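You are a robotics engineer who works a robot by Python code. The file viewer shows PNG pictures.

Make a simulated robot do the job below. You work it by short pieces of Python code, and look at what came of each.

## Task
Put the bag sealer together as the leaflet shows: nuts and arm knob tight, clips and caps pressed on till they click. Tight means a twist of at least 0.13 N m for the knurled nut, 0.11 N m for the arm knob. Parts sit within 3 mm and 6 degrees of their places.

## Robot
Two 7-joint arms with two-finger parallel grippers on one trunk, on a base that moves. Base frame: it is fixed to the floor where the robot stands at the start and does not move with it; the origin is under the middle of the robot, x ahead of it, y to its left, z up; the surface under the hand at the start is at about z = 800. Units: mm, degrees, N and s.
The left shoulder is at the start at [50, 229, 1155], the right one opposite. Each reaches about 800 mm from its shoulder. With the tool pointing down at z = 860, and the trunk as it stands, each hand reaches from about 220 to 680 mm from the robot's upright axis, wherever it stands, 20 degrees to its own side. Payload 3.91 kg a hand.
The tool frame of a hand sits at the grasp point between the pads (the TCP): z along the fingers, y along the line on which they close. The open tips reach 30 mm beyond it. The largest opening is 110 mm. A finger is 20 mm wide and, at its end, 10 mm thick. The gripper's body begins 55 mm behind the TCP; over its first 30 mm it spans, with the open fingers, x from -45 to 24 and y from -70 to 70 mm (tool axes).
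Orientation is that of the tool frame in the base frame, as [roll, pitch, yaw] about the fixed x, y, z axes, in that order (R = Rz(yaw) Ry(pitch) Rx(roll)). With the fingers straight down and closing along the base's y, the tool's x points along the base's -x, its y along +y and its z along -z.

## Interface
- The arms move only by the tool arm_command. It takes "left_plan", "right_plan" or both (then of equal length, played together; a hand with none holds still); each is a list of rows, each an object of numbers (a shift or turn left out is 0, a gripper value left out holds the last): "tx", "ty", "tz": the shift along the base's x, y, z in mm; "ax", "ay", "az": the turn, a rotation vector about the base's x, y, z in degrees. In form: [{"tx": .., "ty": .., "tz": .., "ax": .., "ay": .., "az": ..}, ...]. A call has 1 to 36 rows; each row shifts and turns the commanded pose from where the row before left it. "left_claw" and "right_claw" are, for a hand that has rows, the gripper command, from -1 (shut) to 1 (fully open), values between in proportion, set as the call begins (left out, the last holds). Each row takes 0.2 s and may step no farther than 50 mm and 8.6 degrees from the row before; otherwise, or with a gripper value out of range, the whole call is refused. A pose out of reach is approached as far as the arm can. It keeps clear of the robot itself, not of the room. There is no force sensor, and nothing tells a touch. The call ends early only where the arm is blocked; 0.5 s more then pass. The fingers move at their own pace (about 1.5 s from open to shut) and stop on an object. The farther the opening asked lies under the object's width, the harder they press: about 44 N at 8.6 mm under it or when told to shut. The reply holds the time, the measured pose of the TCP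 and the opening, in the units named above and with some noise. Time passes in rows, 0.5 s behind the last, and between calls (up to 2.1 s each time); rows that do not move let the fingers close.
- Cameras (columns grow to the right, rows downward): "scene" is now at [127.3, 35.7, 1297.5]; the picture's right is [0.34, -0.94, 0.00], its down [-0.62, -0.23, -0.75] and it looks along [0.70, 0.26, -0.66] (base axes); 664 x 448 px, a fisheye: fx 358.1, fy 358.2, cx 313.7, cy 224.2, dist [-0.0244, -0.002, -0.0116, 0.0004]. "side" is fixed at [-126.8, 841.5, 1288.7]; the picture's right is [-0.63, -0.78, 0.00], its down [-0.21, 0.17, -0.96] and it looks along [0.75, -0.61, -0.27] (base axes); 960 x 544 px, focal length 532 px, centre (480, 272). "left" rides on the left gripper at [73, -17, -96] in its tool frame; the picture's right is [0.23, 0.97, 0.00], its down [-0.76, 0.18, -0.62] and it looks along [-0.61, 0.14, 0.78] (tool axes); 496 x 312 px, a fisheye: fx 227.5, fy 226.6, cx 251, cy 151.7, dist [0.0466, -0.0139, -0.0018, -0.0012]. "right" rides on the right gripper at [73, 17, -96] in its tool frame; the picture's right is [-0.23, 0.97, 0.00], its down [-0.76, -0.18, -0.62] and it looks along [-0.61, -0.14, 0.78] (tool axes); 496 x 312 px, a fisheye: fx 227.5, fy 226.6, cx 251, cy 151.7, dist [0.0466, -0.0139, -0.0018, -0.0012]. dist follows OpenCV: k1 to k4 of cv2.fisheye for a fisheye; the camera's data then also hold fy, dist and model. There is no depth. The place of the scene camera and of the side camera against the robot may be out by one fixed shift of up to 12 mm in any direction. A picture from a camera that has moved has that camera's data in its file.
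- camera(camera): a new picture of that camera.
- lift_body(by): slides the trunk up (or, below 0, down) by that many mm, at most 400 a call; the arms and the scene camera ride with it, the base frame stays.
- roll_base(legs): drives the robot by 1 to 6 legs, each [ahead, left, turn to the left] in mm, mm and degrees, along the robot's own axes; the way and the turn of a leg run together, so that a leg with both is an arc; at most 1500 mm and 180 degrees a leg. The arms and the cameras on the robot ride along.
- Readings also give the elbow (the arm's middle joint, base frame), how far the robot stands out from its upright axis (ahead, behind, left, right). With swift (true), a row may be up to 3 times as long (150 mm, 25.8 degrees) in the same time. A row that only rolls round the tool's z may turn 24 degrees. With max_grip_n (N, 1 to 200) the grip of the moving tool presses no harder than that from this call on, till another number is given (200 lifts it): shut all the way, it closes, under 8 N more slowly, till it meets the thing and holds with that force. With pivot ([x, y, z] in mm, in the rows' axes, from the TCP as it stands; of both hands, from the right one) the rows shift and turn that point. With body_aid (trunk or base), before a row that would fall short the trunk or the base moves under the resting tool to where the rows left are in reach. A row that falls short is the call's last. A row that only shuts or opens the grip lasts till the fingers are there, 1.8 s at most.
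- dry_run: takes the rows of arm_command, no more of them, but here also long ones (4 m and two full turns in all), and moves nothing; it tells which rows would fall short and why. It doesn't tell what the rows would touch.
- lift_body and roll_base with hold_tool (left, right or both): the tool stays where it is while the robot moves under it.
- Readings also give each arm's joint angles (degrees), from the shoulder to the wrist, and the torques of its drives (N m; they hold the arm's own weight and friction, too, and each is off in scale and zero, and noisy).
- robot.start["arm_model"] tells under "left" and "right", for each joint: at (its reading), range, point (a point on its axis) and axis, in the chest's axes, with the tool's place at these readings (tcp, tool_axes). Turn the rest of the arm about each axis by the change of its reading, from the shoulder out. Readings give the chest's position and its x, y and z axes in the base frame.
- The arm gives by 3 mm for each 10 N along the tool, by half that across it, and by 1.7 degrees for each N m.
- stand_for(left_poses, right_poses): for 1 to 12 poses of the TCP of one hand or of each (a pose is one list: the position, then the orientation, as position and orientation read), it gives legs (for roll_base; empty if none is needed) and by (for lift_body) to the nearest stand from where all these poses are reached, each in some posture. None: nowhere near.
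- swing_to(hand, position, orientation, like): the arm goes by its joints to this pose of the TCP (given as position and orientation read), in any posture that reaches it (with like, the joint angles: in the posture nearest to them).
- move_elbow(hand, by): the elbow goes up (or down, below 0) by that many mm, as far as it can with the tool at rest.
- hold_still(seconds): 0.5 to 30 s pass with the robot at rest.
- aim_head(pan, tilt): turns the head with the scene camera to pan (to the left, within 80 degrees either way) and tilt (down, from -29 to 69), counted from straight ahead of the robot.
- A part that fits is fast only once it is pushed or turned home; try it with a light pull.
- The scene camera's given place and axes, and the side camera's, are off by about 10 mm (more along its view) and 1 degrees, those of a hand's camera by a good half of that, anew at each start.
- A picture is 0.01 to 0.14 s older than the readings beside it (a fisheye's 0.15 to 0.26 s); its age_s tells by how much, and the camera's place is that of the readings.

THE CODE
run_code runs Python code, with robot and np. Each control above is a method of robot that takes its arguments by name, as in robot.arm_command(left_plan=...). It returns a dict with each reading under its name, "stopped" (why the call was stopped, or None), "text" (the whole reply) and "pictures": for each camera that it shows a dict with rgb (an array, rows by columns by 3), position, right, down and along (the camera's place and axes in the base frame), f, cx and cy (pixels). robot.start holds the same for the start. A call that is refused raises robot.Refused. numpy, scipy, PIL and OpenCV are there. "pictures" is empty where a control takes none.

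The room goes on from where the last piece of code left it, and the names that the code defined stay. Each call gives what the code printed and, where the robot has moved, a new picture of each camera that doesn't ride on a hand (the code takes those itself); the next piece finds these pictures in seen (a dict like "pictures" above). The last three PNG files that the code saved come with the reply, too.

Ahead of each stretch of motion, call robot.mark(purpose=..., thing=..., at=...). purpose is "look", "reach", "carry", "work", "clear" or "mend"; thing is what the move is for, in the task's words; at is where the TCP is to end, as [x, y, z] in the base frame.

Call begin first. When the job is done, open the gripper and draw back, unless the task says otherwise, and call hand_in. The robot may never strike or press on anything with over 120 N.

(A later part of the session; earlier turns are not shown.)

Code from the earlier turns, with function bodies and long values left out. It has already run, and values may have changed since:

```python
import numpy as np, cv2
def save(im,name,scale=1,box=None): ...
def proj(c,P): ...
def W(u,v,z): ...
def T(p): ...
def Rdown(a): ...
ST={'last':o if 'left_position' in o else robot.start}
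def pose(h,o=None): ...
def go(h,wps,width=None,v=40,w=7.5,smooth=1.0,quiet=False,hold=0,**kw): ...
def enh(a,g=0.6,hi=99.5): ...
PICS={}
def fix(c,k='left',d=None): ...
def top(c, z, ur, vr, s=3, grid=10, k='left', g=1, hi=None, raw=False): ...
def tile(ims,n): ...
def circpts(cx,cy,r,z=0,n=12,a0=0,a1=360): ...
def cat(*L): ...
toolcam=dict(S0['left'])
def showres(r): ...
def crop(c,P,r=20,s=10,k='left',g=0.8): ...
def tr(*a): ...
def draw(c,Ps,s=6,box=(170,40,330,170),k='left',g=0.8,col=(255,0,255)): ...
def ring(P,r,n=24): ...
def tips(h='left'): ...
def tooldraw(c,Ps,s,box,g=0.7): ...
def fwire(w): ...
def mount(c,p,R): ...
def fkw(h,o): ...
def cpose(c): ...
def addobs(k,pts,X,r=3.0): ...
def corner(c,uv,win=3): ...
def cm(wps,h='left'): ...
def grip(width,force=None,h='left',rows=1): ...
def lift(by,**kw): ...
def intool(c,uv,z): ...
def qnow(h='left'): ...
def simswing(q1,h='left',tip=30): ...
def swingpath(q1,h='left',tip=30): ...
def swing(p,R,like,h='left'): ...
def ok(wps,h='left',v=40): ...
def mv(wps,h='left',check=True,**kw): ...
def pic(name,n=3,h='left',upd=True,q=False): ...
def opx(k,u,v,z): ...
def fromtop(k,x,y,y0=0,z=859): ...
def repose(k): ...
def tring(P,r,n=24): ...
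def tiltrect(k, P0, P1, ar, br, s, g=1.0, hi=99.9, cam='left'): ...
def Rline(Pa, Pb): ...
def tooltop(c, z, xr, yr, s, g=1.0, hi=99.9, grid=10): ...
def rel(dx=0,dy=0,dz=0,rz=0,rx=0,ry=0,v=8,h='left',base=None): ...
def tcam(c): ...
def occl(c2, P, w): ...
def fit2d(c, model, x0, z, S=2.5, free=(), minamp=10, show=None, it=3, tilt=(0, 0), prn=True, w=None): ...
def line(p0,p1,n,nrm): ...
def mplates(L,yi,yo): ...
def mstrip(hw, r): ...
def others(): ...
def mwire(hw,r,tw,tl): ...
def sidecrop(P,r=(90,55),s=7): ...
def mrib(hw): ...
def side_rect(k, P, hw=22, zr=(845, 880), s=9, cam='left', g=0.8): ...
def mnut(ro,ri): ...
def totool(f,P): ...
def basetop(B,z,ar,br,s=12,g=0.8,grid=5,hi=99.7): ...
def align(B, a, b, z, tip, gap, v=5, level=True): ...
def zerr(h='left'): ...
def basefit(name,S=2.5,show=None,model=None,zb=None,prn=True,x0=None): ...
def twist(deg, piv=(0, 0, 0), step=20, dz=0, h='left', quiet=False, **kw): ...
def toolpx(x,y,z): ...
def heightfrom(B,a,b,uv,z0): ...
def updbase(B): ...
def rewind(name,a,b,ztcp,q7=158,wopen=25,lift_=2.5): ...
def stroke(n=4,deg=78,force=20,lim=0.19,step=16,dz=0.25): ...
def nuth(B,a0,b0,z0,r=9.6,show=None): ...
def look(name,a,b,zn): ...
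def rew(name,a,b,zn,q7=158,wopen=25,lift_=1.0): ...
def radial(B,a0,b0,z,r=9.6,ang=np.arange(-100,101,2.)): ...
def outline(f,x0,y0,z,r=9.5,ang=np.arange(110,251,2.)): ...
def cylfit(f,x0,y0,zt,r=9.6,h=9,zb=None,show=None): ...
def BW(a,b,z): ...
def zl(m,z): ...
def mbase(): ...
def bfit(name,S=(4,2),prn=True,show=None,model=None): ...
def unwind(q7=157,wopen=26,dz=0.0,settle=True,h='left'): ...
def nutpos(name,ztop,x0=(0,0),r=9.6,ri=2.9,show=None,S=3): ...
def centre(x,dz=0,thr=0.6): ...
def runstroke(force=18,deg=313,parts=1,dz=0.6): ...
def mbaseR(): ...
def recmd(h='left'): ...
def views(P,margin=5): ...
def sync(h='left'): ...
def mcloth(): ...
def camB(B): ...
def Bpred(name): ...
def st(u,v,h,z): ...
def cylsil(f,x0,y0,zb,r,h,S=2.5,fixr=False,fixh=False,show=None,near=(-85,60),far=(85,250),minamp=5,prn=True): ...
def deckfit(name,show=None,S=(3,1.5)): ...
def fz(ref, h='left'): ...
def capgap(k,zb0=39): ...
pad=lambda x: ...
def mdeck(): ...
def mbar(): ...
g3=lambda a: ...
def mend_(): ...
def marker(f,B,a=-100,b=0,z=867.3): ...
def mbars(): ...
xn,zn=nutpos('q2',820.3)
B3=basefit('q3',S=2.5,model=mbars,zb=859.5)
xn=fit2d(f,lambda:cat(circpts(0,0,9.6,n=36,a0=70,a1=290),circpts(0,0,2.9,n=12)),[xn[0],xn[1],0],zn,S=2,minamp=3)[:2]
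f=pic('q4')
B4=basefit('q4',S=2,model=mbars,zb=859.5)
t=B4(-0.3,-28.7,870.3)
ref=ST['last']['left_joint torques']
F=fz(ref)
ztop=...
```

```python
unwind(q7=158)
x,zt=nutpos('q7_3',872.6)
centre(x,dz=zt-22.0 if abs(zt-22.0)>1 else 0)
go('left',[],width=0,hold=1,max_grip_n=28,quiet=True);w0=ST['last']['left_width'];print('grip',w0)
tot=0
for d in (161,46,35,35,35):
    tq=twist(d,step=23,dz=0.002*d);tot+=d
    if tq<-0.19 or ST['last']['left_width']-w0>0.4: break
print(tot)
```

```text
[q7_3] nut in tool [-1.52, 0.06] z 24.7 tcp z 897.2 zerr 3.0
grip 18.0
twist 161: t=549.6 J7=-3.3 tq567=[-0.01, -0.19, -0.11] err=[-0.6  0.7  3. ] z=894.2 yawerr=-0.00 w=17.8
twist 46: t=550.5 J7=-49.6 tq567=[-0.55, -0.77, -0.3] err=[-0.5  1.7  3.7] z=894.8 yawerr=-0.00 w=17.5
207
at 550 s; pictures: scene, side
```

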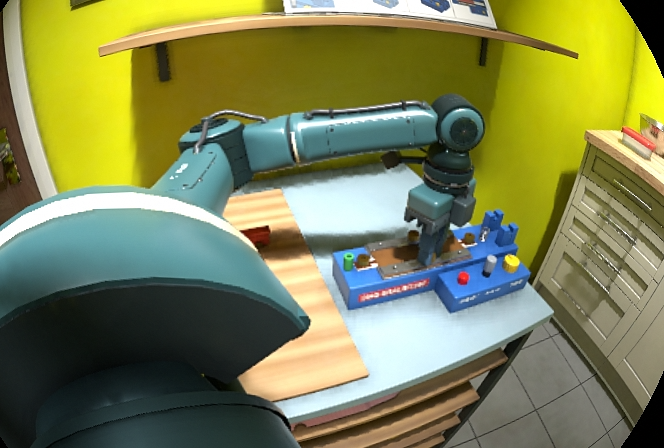

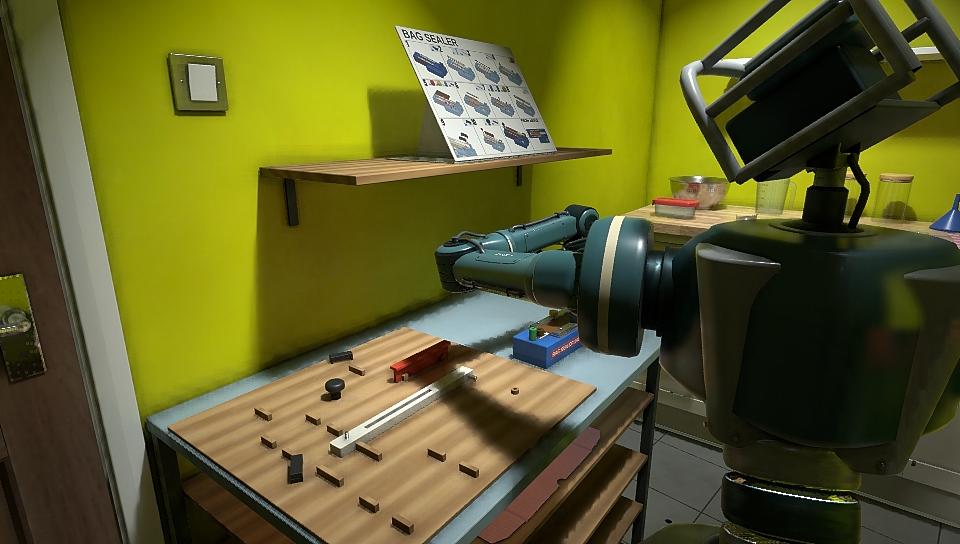

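```python
twist(12,step=12)
f=pic('q8',upd=False)
print(views(W(668,270,826))[:8]);print(views(W(668,126,826))[:8]);print(views(W(668,402,826))[:8]);print(views(BW(-169,22,885))[:12])
```

```text
twist 12: t=551.1 J7=-61.4 tq567=[0.17, -0.28, -0.34] err=[0.6 0.3 2.7] z=893.8 yawerr=-0.00 w=18.5
[q8] uvz=[572.82, -143.95, 893.63] yaw=8.16 lean(u,v)=[0.13, -0.06] off=[0.7 0.3 2.6] cam-read=[-0.1  0.9 -0.5]
[(152, 's4', 46, [598.0, 350.0, 935.0]), (173, 's3', 42, [596.0, 375.0, 942.0]), (182, 's5', 54, [596.0, 350.0, 973.0]), (196, 'k1', 44, [547.0, 342.0, 963.0]), (209, 'w1', 53, [790.0, 301.0, 992.0]), (213, 'k0', 57, [551.0, 269.0, 1004.0]), (266, 'e2', 27, [577.0, 51.0, 947.0]), (272, 'e1', 30, [575.0, 54.0, 962.0])]
[(169, 'e2', 46, [577.0, 51.0, 947.0]), (180, 'e1', 49, [575.0, 54.0, 962.0]), (233, 'c3', 45, [556.0, 4.0, 990.0]), (254, 'f2', 46, [494.0, 109.0, 1010.0]), (256, 'k0', 44, [551.0, 269.0, 1004.0]), (285, 'f6', 51, [491.0, 111.0, 1049.0]), (300, 'f1', 63, [534.0, 135.0, 1094.0]), (447, 'u3', 21, [464.0, -238.0, 986.0])]
[(160, 's2', 58, [593.0, 440.0, 962.0]), (221, 'd1', 36, [505.0, 329.0, 957.0]), (228, 's1', 69, [599.0, 444.0, 1039.0]), (230, 'm1', 30, [494.0, 497.0, 943.0]), (230, 'm2', 31, [497.0, 500.0, 943.0]), (302, 'i1', 27, [934.0, 372.0, 965.0]), (382, 'e2', 18, [577.0, 51.0, 947.0]), (385, 'e1', 21, [575.0, 54.0, 962.0])]
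[(107, 'd7', 72, [579.0, -314.0, 986.0]), (159, 'o4', 47, [588.0, -210.0, 1002.0]), (171, 'o3', 52, [587.0, -213.0, 1019.0]), (219, 'q8', 28, [637.0, -124.0, 989.0]), (229, 'p8', 28, [691.0, -128.0, 991.0]), (284, 'o0', 29, [546.0, -76.0, 1023.0])]
at 551 s; pictures: scene, side
```

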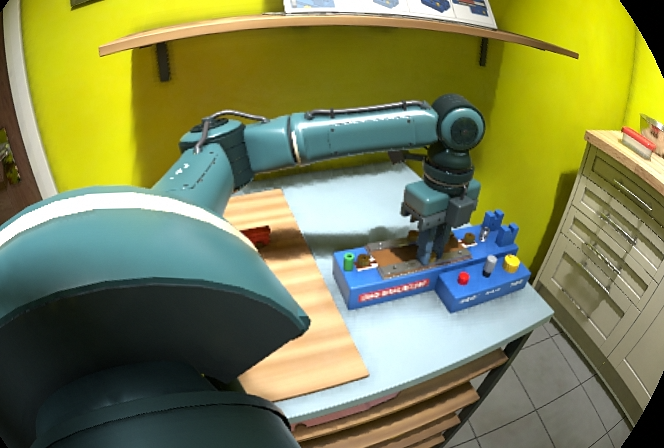

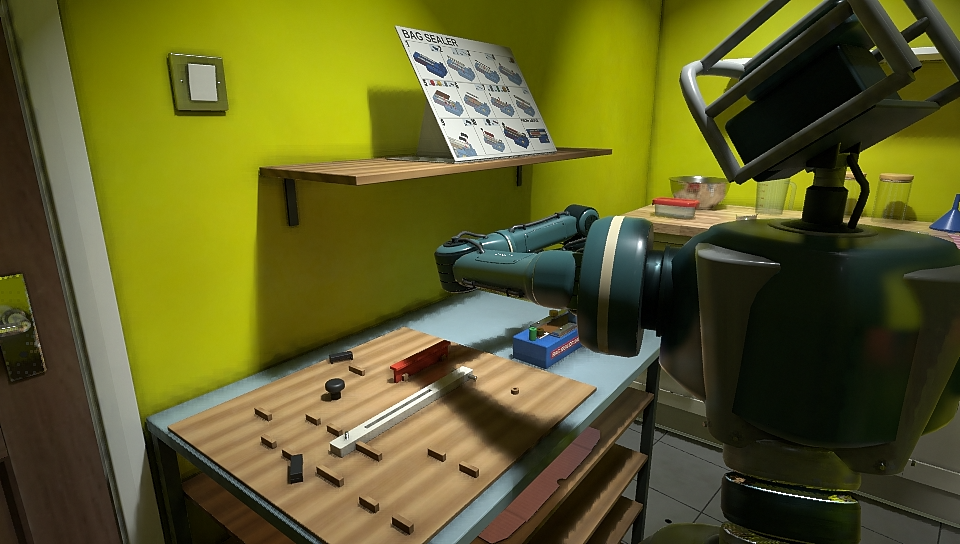

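```python
ims=[top(PICS[k],826,(625,715),(95,445),3.6,20,g=0.8,hi=99.7) for k in('k0','e1','s5','w1')]
save(tile(ims,1),'a.png')
ims=[]
for k in('e2','e1','c3','f2','k0','g1'):
    ims.append(top(PICS[k],817,(625,715),(90,170),5,10,g=0.8,hi=99.7))
save(tile(ims,3),'b.png')
ims=[]
for k in('d7','o4','o0','p8','q8','o3'):
    c=fix(PICS[k]);uv=proj(c,BW(-169,0,875))[0].astype(int);a=np.pad(c['rgb'],((80,80),(80,80),(0,0)))[uv[1]+30:uv[1]+130,uv[0]+20:uv[0]+140]
    ims.append(cv2.resize(enh(a,0.7),None,fx=4,fy=4,interpolation=cv2.INTER_CUBIC))
save(tile(ims,3),'c.png')
```

```text
at 551 s; pictures: a.png, b.png, c.png
```

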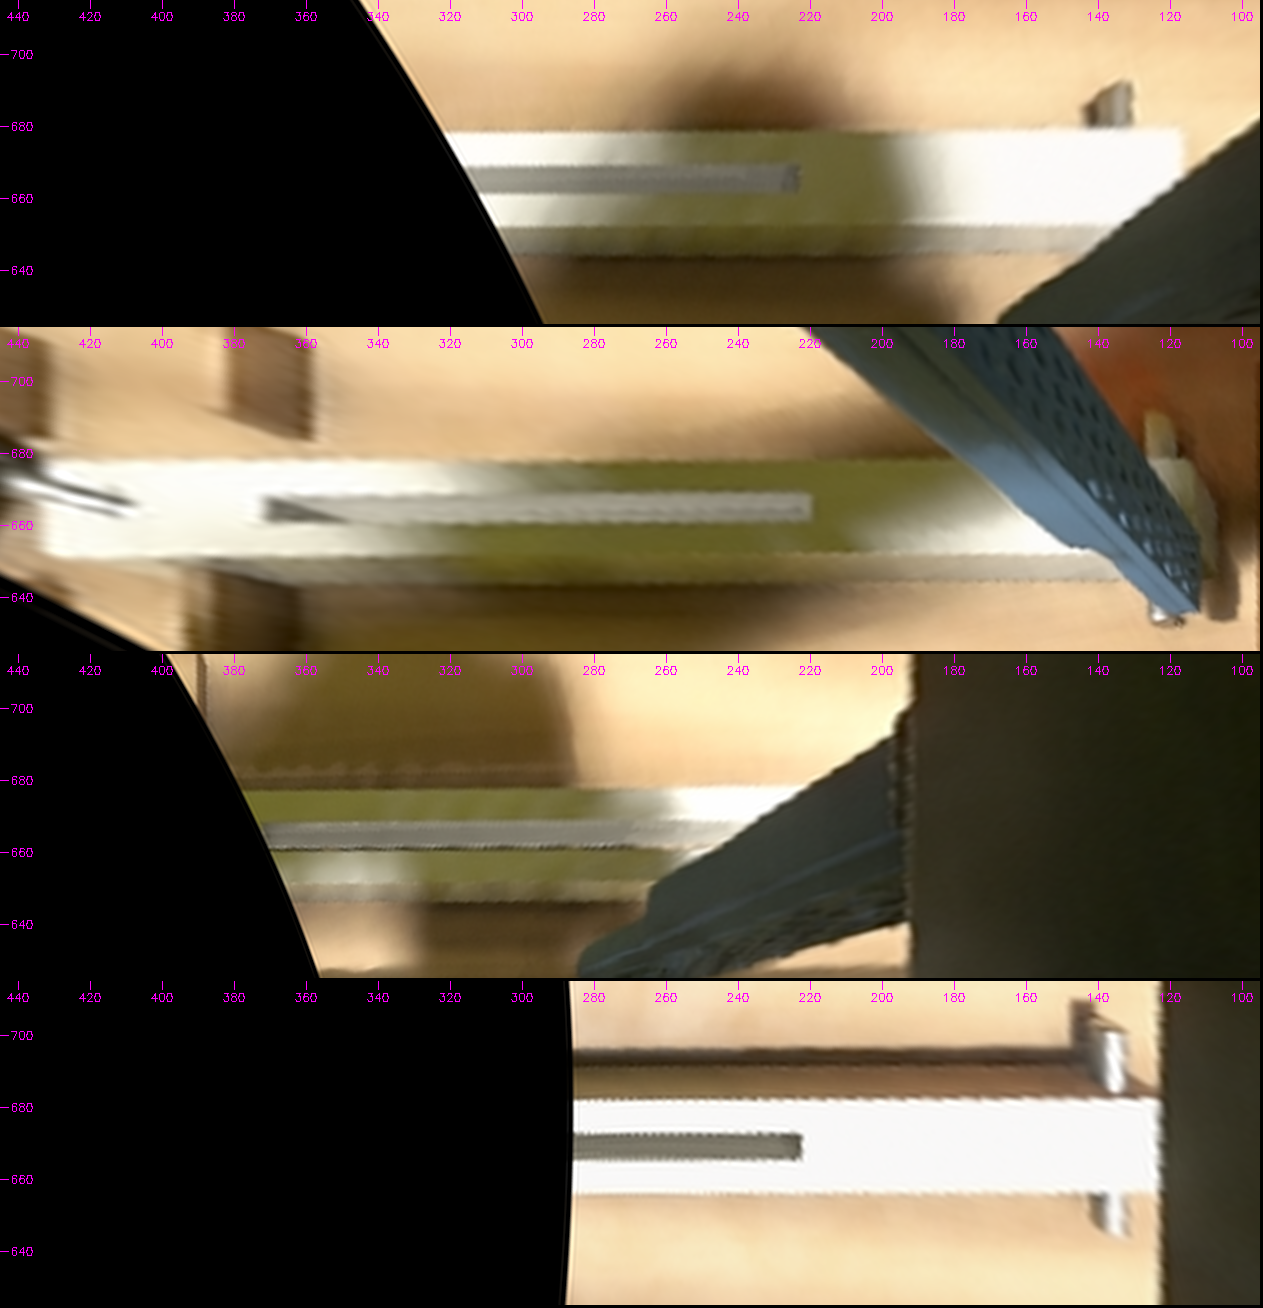

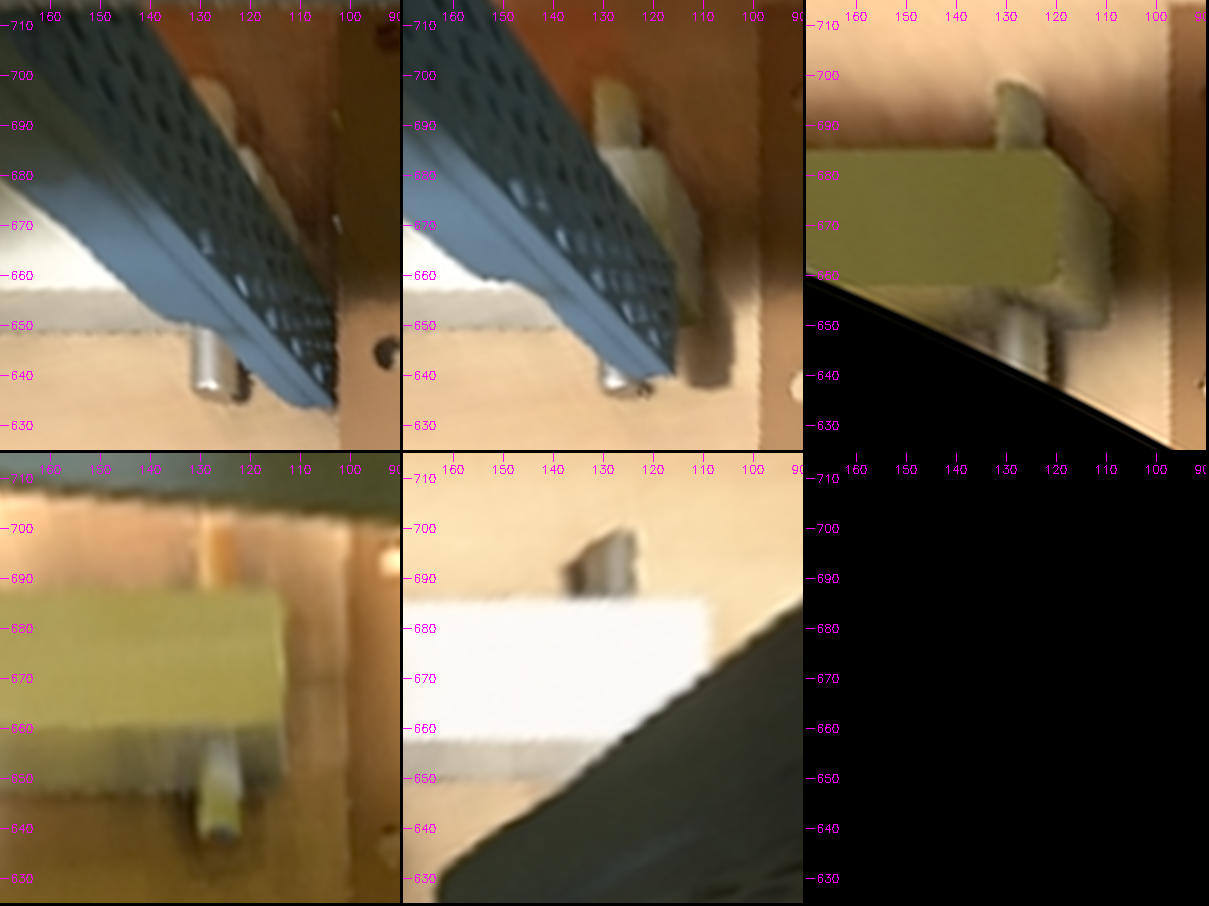

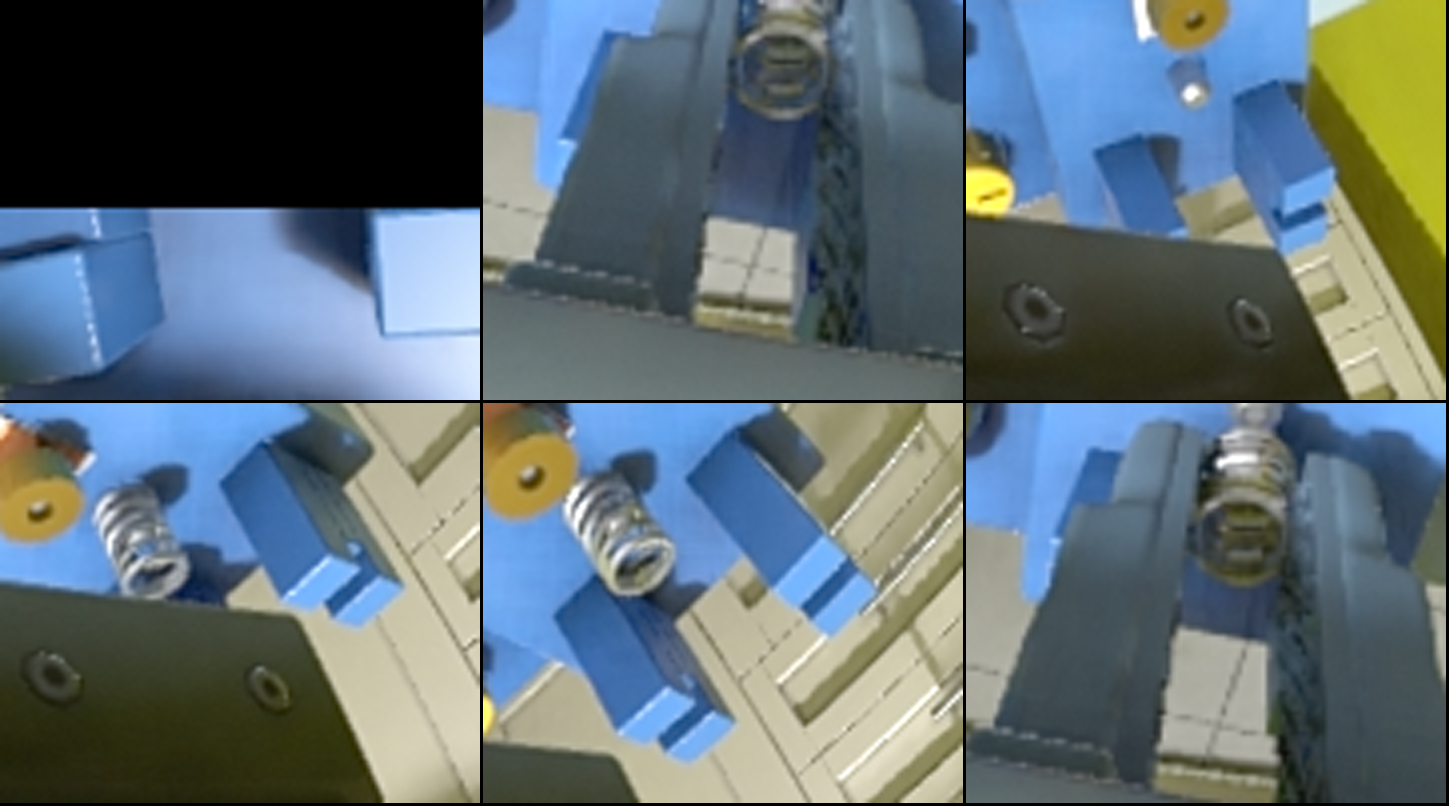

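```python
Bq8=basefit('q8',S=2.5,model=mbars,zb=859.5);Bp8=basefit('p8',S=2.5,model=mbars,zb=859.5);Bo0=basefit('o0',S=2.5,model=mbars,zb=859.5);Bd7=Bpred('d7')
for B in(Bq8,Bp8,Bo0,Bd7): print(camB(B))
ims=[]
for z in(852.2,892):
    for B in(Bq8,Bp8,Bo0,Bd7): ims.append(basetop(B,z,(-200,-140),(-42,42),5.6,grid=5,g=0.8))
save(tile(ims,4),'a.png')
```

```text
fit [26.77, 4.96, -78.26] +- [0.05, 0.06, 0.06] n 60 med px 0.34
  [q8] base centre [600.1, -145.09, 855.2] turn vs table 3.58
fit [-26.17, -7.21, -79.45] +- [0.06, 0.06, 0.07] n 63 med px 0.24
  [p8] base centre [599.39, -143.84, 855.2] turn vs table 2.73
fit [52.92, 79.45, -40.35] +- [0.15, 0.13, 0.07] n 74 med px 0.2
  [o0] base centre [601.48, -146.49, 855.2] turn vs table 2.84
[ 23.3  35.3 989.5]
[ 19.8  90.5 991.2]
[  67.8  -59.2 1022.6]
[-169.4  -11.8  986.1]
at 551 s; pictures: a.png
```

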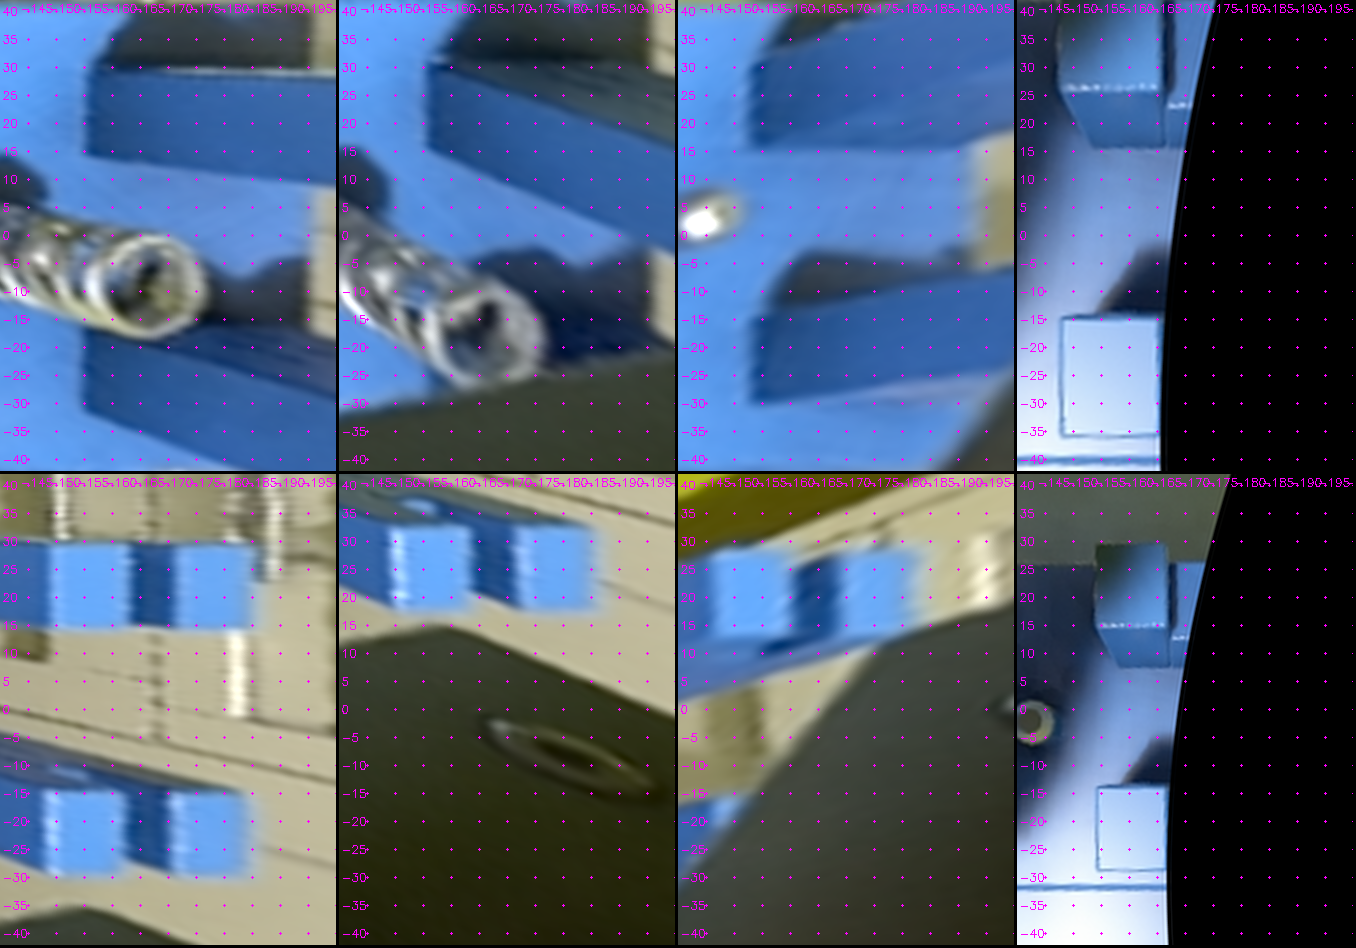

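```python
Bo3=Bpred('o3');Bo6=Bpred('o6')
save(tile([basetop(Bd7,863.5,(-175,-85),(-45,45),7,grid=5,g=0.8),basetop(Bd7,888.4,(-175,-85),(-45,45),7,grid=5,g=0.8)],2),'a.png')
save(tile([basetop(Bd7,852.2,(-175,-85),(-45,45),7,grid=5,g=0.8),basetop(Bo3,852.2,(-175,-85),(-45,45),7,grid=5,g=0.8)],2),'b.png')
save(enh(PICS['d7']['rgb'],0.7),'c.png',scale=2)
print([k for k in PICS])
```

```text
['L1', 'L0', 'b1', 'f1', 'f2', 'f3', 'f4', 'f5', 'f6', 'u1', 'u2', 'u3', 'u4', 's1', 's2', 's3', 's4', 's5', 's6', 's7', 's8', 's9', 'w1', 'w2', 'w3', 'w4', 'w5', 'w6', 'w7', 'w8', 'w9', 'w10', 'n1', 'n2', 'n3', 'n4', 'n5', 'n6', 'n7', 'n8', 'n9', 'n10', 'n11', 'n12', 'n13', 'c1', 'c2', 'c3', 'c4', 'c5', 'c6', 'c7', 'c8', 'c9', 'c10', 'c11', 'd1', 'd2', 'd3', 'd4', 'd5', 'd6', 'd7', 'd8', 'e1', 'e2', 'e3', 'e4', 'e5', 'e6', 'g1', 'g2', 'g3', 'g4', 'g5', 'h1', 'h2', 'h3', 'h4', 'h5', 'h6', 'h7', 'h8', 'h9', 'h10', 'h11', 'h12', 'h13', 'h14', 'i1', 'i2', 'i3', 'j1', 'j2', 'j3', 'j4', 'k0', 'k1', 'k2', 'k3', 'k4', 'k5', 'side_k5', 'k6', 'm1', 'm2', 'm3', 'm4', 'm5', 'm6', 'm7', 'o0', 'o1', 'o2', 'o3', 'o4', 'o5', 'o6', 'p1', 'p2', 'p3', 'p4', 'p5', 'p6', 'p7_0', 'p7_1', 'p7_2', 'p7_3', 'p8', 'q1', 'q2', 'q3', 'q4', 'q7_0', 'q7_1', 'q7_2', 'q7_3', 'q8']
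at 551 s; pictures: a.png, b.png, c.png
```

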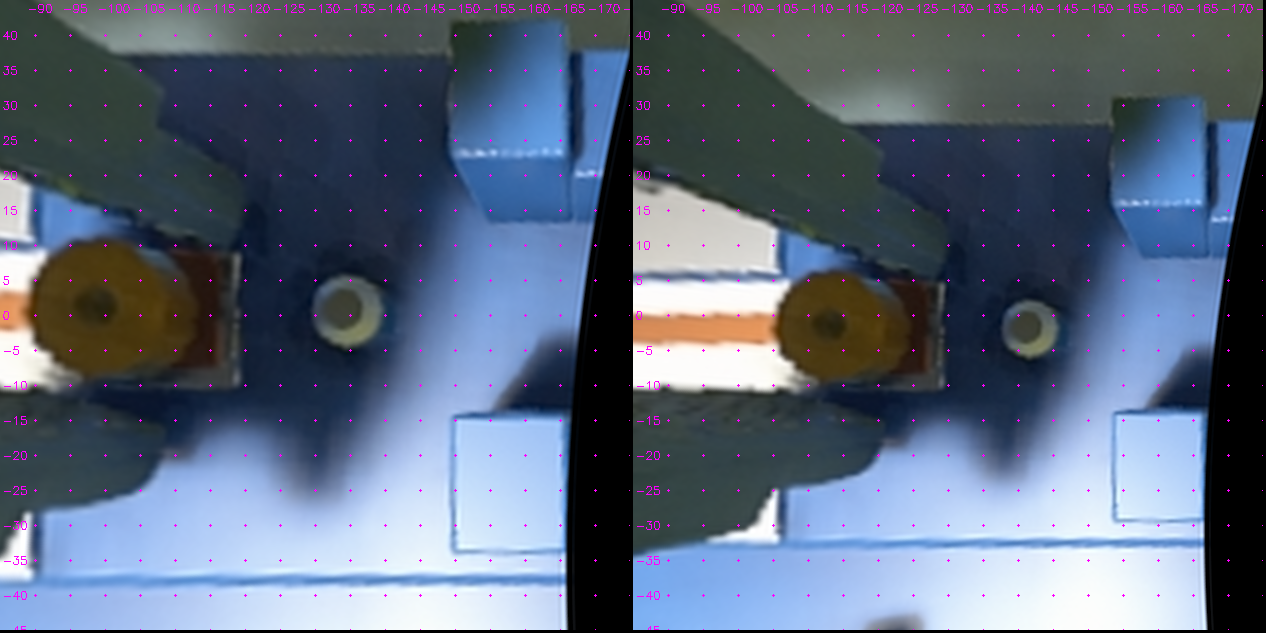

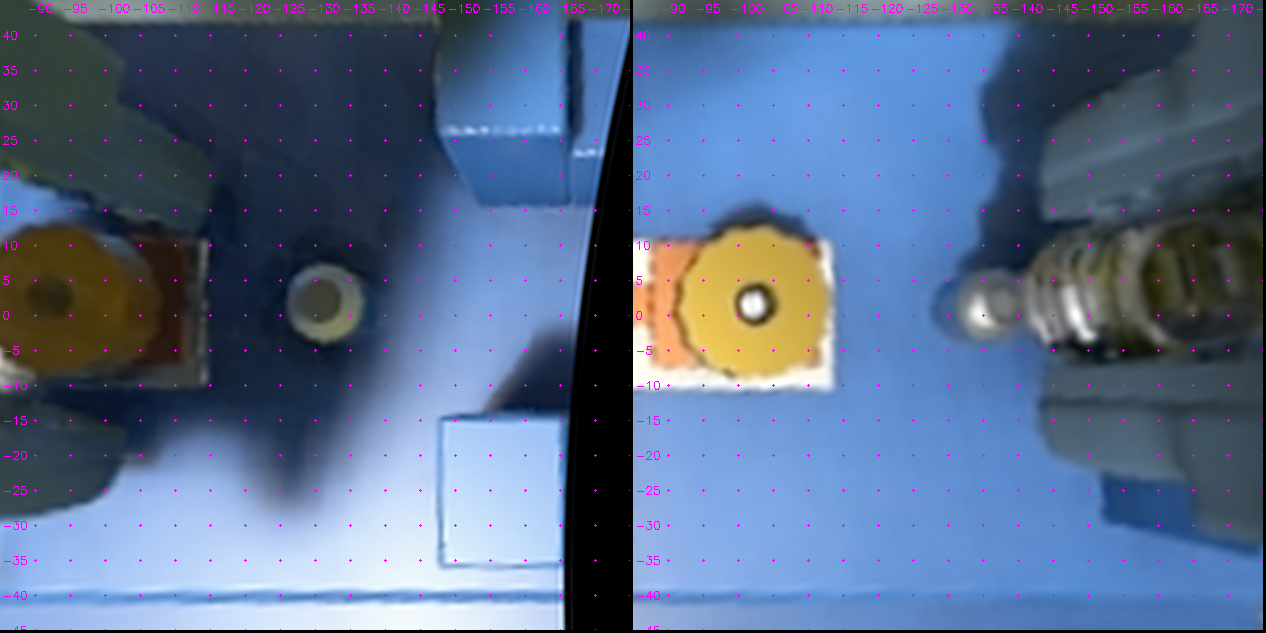

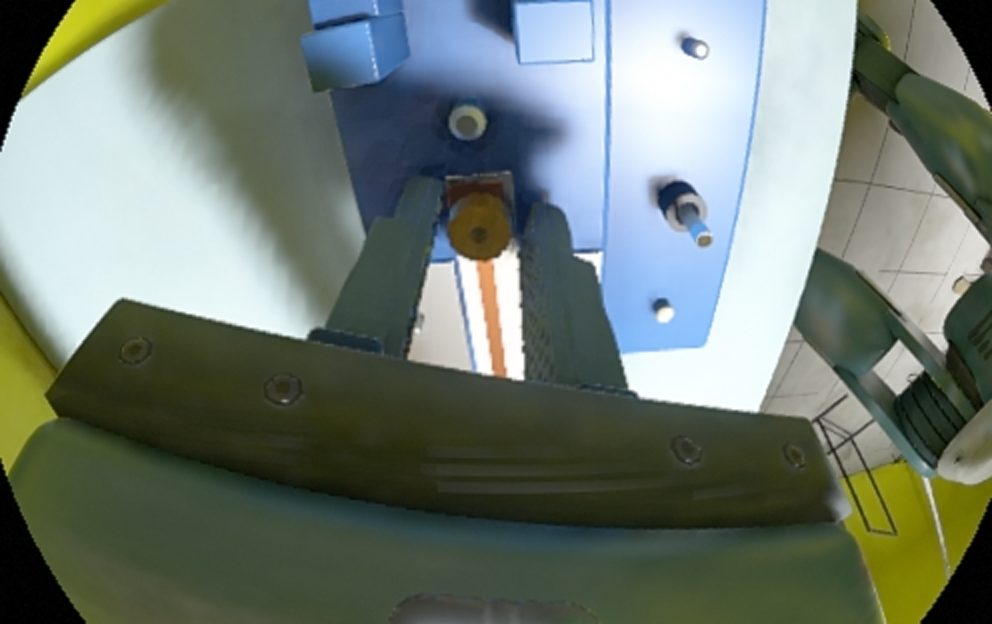

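```python
def simcam(p,R):
    c=dict(toolcam);c=fix(c);c=dict(c)
    c['position']=p+R@c['position']
    for k in('right','down','along'): c[k]=R@c[k]
    return c
for (u,v,z,a) in((630,160,900,10),(625,165,895,15),(635,170,890,20),(640,190,885,30)):
    c=simcam(W(u,v,z),Rdown(a))
    print((u,v,z,a),T(c['position']).round(),[proj(c,W(*q))[0].round().tolist() for q in((640,127,816),(696,127,816),(667,222,824),(667,114,824))])
```

```text
(630, 160, 900, 10) [694. 182. 996.] [[284.0, 84.0], [317.0, 25.0], [184.0, 10.0], [316.0, 66.0]]
(625, 165, 895, 15) [686. 192. 991.] [[292.0, 88.0], [332.0, 31.0], [198.0, 2.0], [327.0, 73.0]]
(635, 170, 890, 20) [694. 203. 986.] [[289.0, 106.0], [334.0, 54.0], [204.0, 14.0], [324.0, 95.0]]
(640, 190, 885, 30) [692. 232. 981.] [[295.0, 133.0], [346.0, 93.0], [235.0, 34.0], [330.0, 128.0]]
at 551 s; pictures: none, as the robot has not moved
```

```python
robot.mark(purpose='clear',thing='knurled nut',at=[float(x) for x in W(573,-142,915)])
go('left',[],width=29,hold=2,quiet=True)
sync();p0=T(pose('left')[0])
robot.mark(purpose='reach',thing='white arm',at=[float(x) for x in W(667,266,841.3)])
wp=[(W(p0[0],p0[1],914),None,15),(W(600,-30,923),Rdown(12),45),(W(637,178,889),Rdown(24),40)]
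mv(wp,hold=3,width=44)
f=pic('r1',n=6)
save(enh(f['rgb'],0.7),'a.png',scale=2)
save(tile([top(f,824,(630,705),(105,235),9,5,g=1,hi=99.9),top(f,816,(630,705),(105,235),9,5,g=1,hi=99.9)],1),'b.png');print(T(fix(f)['position']))
```

```text
t=554.7 uvz=[636.5 177.  889.2] err=[-0.2 -1.8  0.4] rerr=[-0.04, 0.09, -0.2] yaw=23.80 w=44.5 q=[71.2, 133.1, -79.3, 132.6, 97.5, -79.0, -81.6] elb=[ 535.7  457.  1133.3] tq=[-2.56, 3.7, 4.6, -0.75, -0.09, -0.11, 0.06] stop=None
[r1] uvz=[636.86, 176.48, 889.14] yaw=23.86 lean(u,v)=[-0.21, -0.09] off=[ 0.2 -2.3  0.3] cam-read=[ 0.4 -0.  -0.3]
[693.7 213.1 984.6]
at 555 s; pictures: scene, side, a.png, b.png
```

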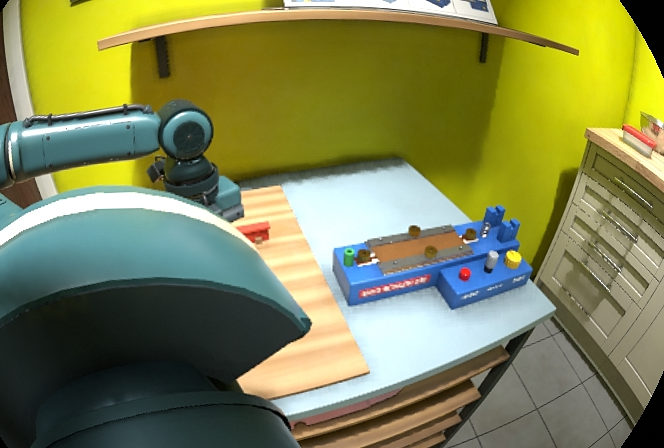

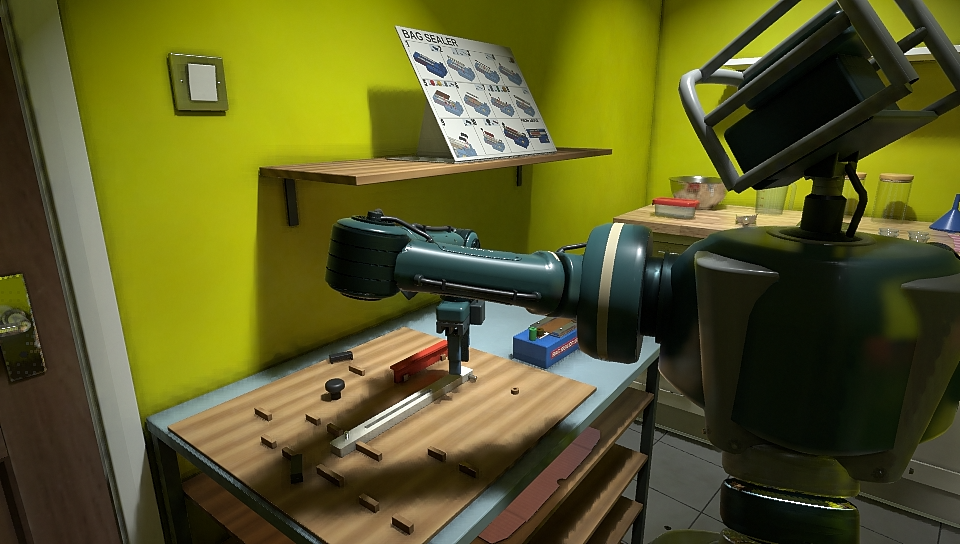

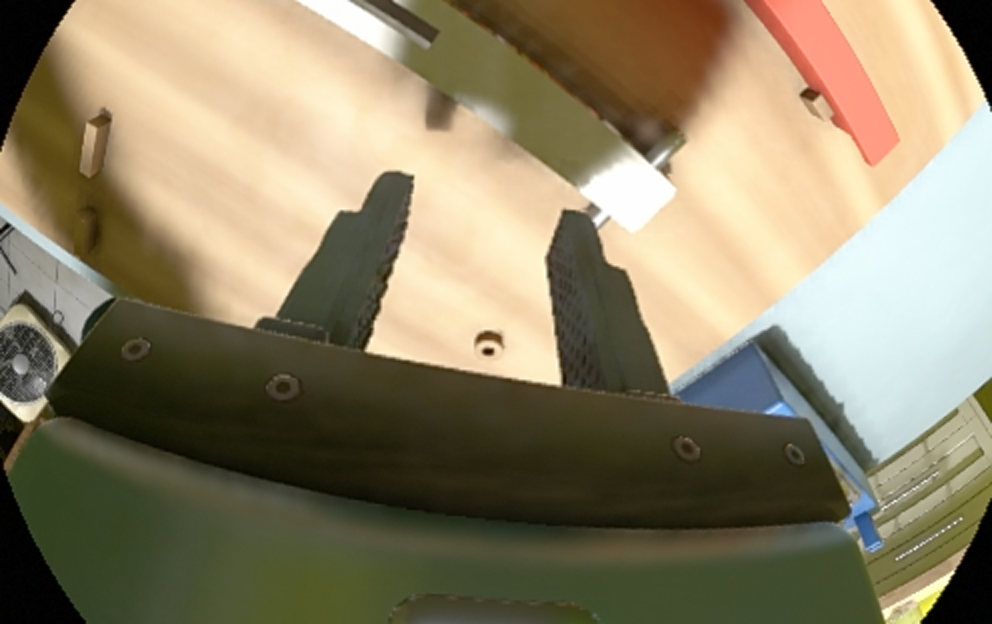

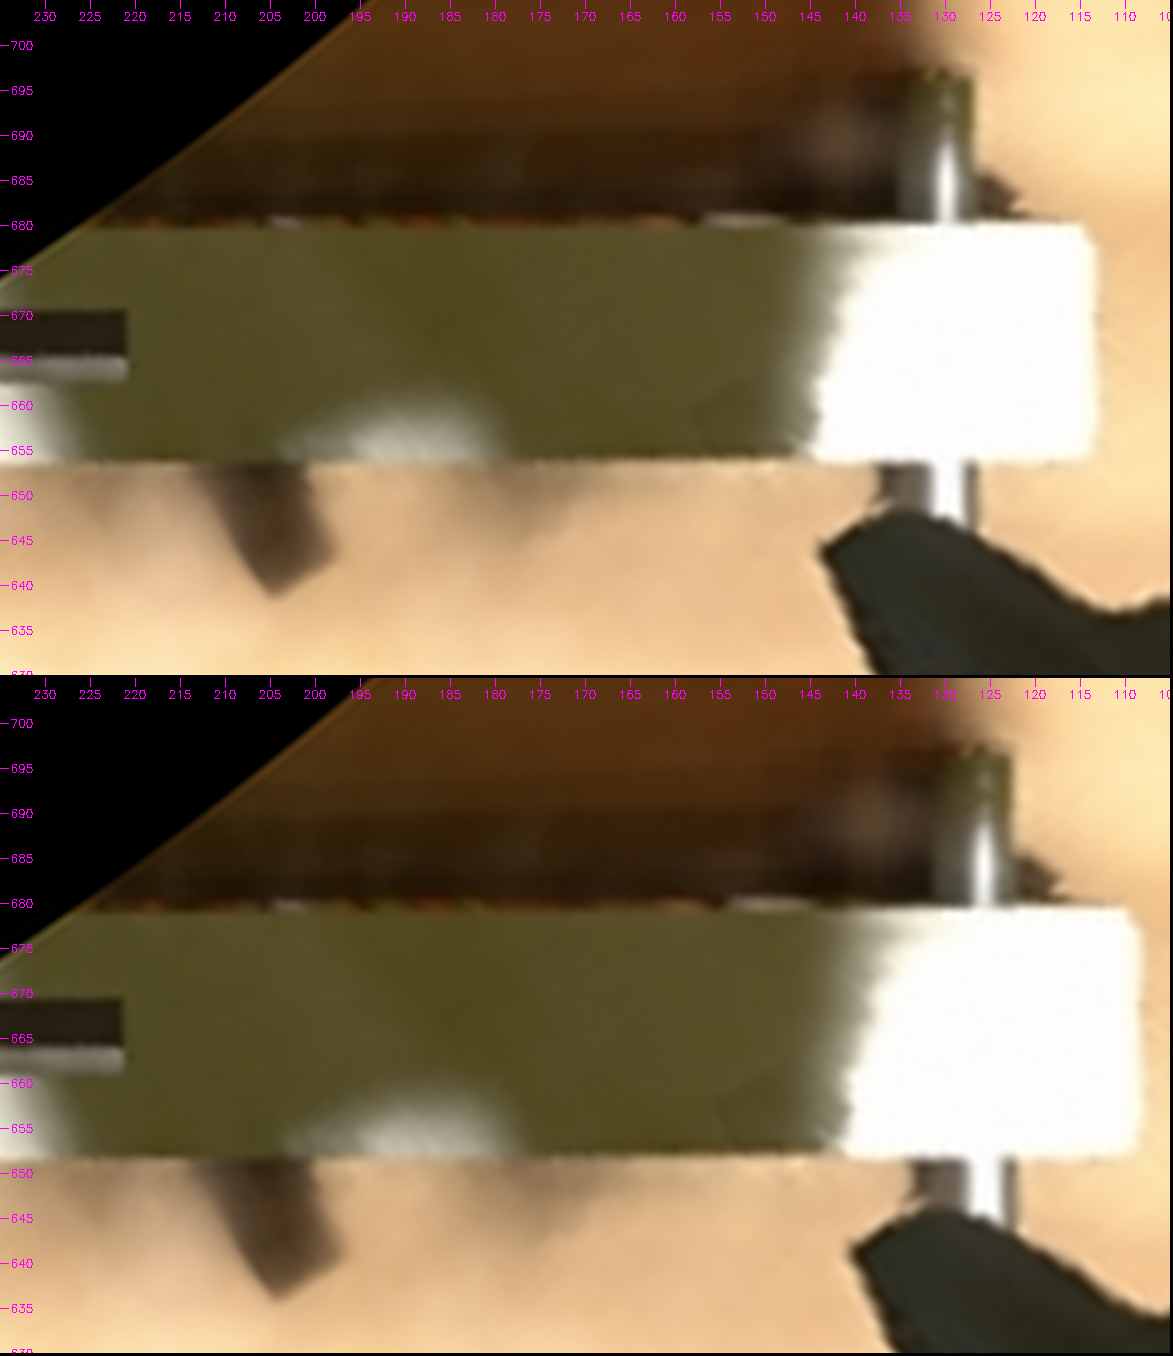

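```python
wp=[(W(662,250,872),Rdown(80),35),(W(667,266,862),Rdown(90),20),(W(667,266,842),Rdown(90),12)]
mv(wp,hold=3,w=8.3)
f=pic('r2',n=4);zt=cpose(f)[0][2]-824
def marm(hw=13.1,sw=4.0,e=-45):
    return cat(line((15,hw),(62,hw),16,(0,1)),line((15,-hw),(58,-hw),16,(0,-1)),line((-40,sw),(60,sw),30,(0,-1)),line((-40,-sw),(60,-sw),30,(0,1)),line((e,-2.5),(e,2.5),5,(1,0)),line((-58,-hw),(10,-hw),16,(0,-1)),line((-58,hw),(10,hw),16,(0,1)))
show=[];xa=fit2d(f,lambda hw,sw:marm(hw,sw),[0,0,0,13.1,4.0],zt,S=3,show=show)
save(enh(f['rgb'],0.7),'a.png',scale=2)
save(tooltop(f,zt,(-70,75),(-30,30),9,g=0.8,grid=5),'b.png')
```

```text
t=557.6 uvz=[665.6 268.  840. ] err=[-1.3 -0.3 -1.7] rerr=[-0.19, 0.41, -0.34] yaw=89.80 w=44.5 q=[71.4, 143.5, -95.5, 125.3, 93.1, -67.9, -35.1] elb=[ 491.9  486.7 1141.8] tq=[-4.43, 5.09, 4.69, -0.21, 0.0, -0.1, -0.07] stop=None
[r2] uvz=[666.84, 266.41, 839.94] yaw=89.79 lean(u,v)=[-0.19, -0.03] off=[ 0.  -1.9 -1.7] cam-read=[ 2.3 -2.2 -0.3]
fit [0.09, -0.44, -0.4, 13.19, 3.99] +- [9.99, 0.07, 0.03, 0.02, 0.02] n 101 med px 0.05
at 558 s; pictures: scene, side, a.png, b.png
```

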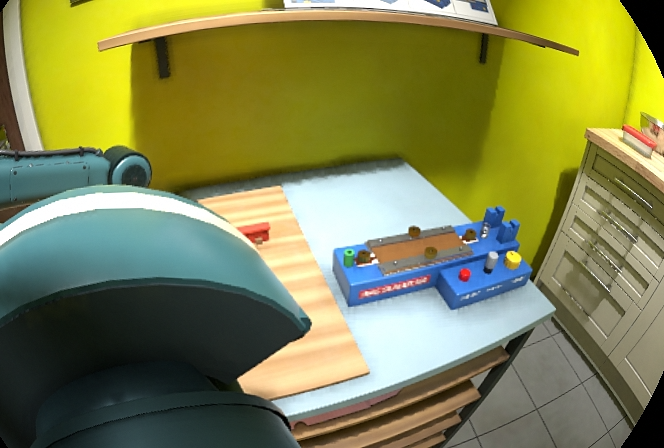

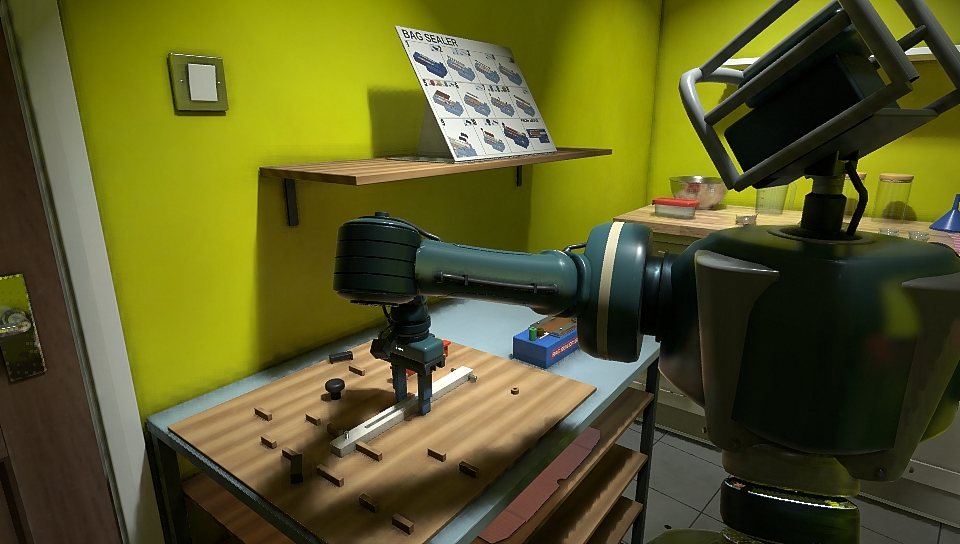

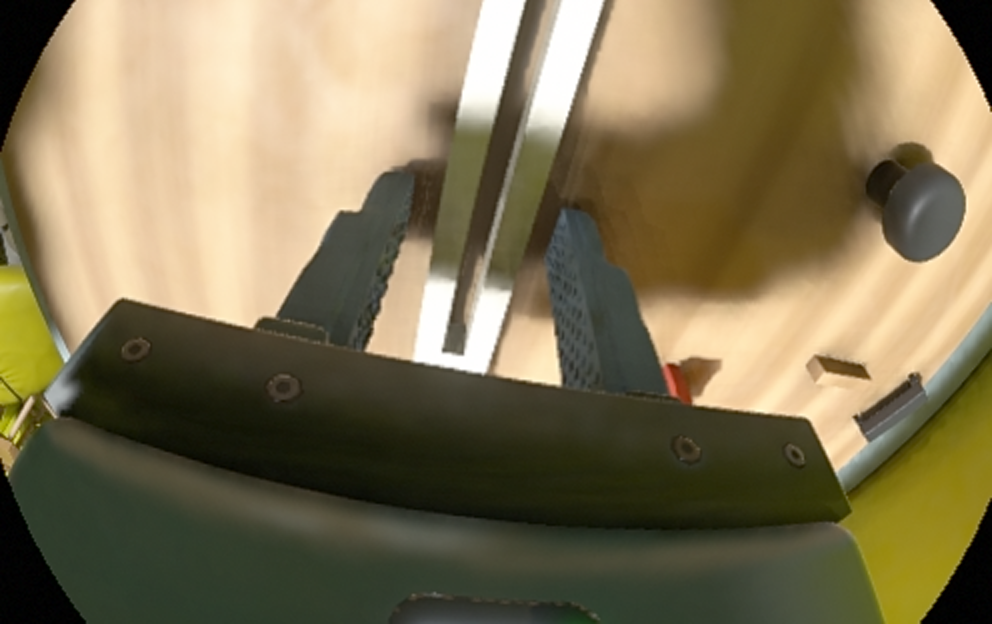

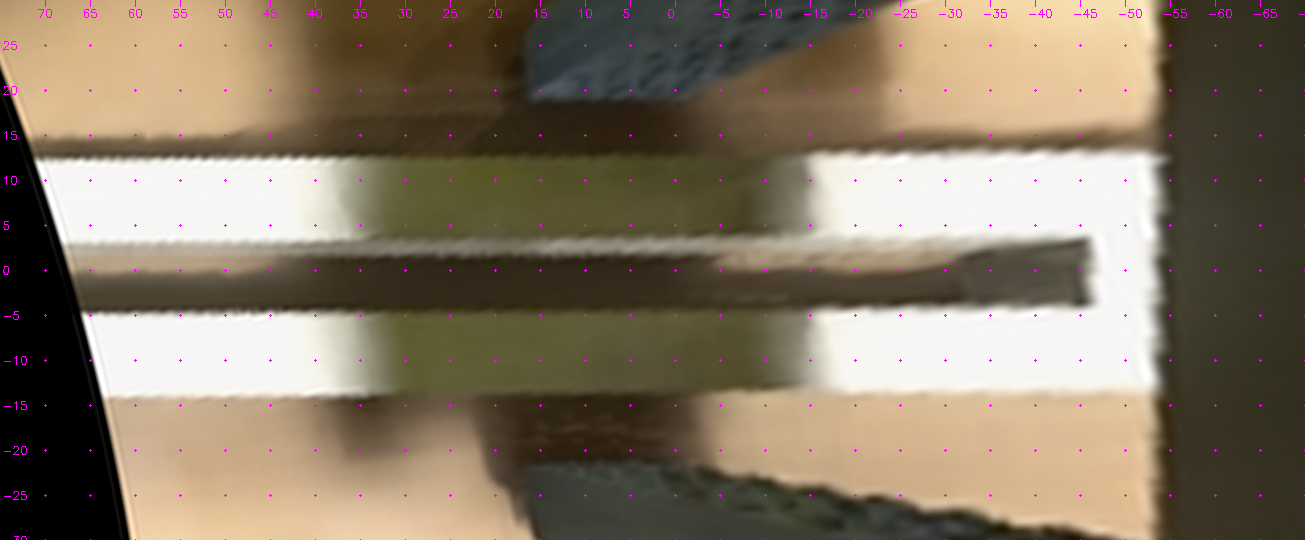

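```python
go('left',[rel(0,-0.4,-0.3,-0.4)],quiet=True)
go('left',[],width=0,hold=1,max_grip_n=44)
ref0=ST['last']['left_joint torques']
f=pic('r3',n=4);ZA=cpose(f)[0][2]-824.2;print(ZA)
xa=fit2d(f,lambda hw,sw:marm(hw,sw,-46.2),[0,0,0,13.1,4.0],ZA,S=2)
sync()
robot.mark(purpose='carry',thing='white arm',at=[float(x) for x in BW(-29.5,0,909)])
go('left',[rel(0,0,-22,v=11)],hold=3)
print(fz(ref0))
f=pic('r4',n=4)
xa=fit2d(f,lambda hw,sw:marm(hw,sw,-46.2),[0,0,0,13.1,4.0],ZA,S=2)
save(tile([tooltop(PICS[k],ZA,(-70,75),(-20,20),9,g=0.8,grid=5) for k in('r3','r4')],1),'b.png')
```

```text
t=558.8 uvz=[665.1 267.2 840.8] err=[-1.4 -1.1 -1.2] rerr=[-0.09, 0.31, -0.34] yaw=90.20 w=25.2 q=[71.3, 143.6, -95.3, 125.3, 93.2, -68.0, -34.7] elb=[ 489.   486.7 1140.2] tq=[-4.66, 4.99, 4.41, -0.27, 0.05, -0.04, 0.0] stop=None
[r3] uvz=[665.86, 266.4, 840.48] yaw=90.24 lean(u,v)=[-0.15, -0.0] off=[-0.6 -1.9 -1.5] cam-read=[ 1.3 -0.7 -0.8]
16.277775995657976
fit [-0.72, -0.25, 0.06, 13.1, 3.97] +- [10.06, 0.03, 0.04, 0.02, 0.02] n 92 med px 0.02
t=560.1 uvz=[667.1 266.4 864.4] err=[ 2.1 -0.8  1.6] rerr=[-0.09, 0.41, -0.34] yaw=90.20 w=25.2 q=[70.2, 145.1, -90.4, 125.6, 96.8, -71.1, -35.9] elb=[ 485.6  486.9 1149.7] tq=[-4.66, 5.15, 5.08, -0.83, -0.01, -0.03, 0.02] stop=None
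[-0.7 -0.4 -2.3]
[r4] uvz=[667.14, 266.17, 864.48] yaw=90.30 lean(u,v)=[-0.21, -0.1] off=[ 2.2 -1.   1.7] cam-read=[-0.3  0.5 -0. ]
fit [0.05, -0.2, 0.02, 13.05, 3.99] +- [10.0, 0.03, 0.04, 0.02, 0.02] n 86 med px 0.13
at 560 s; pictures: scene, side, b.png
```

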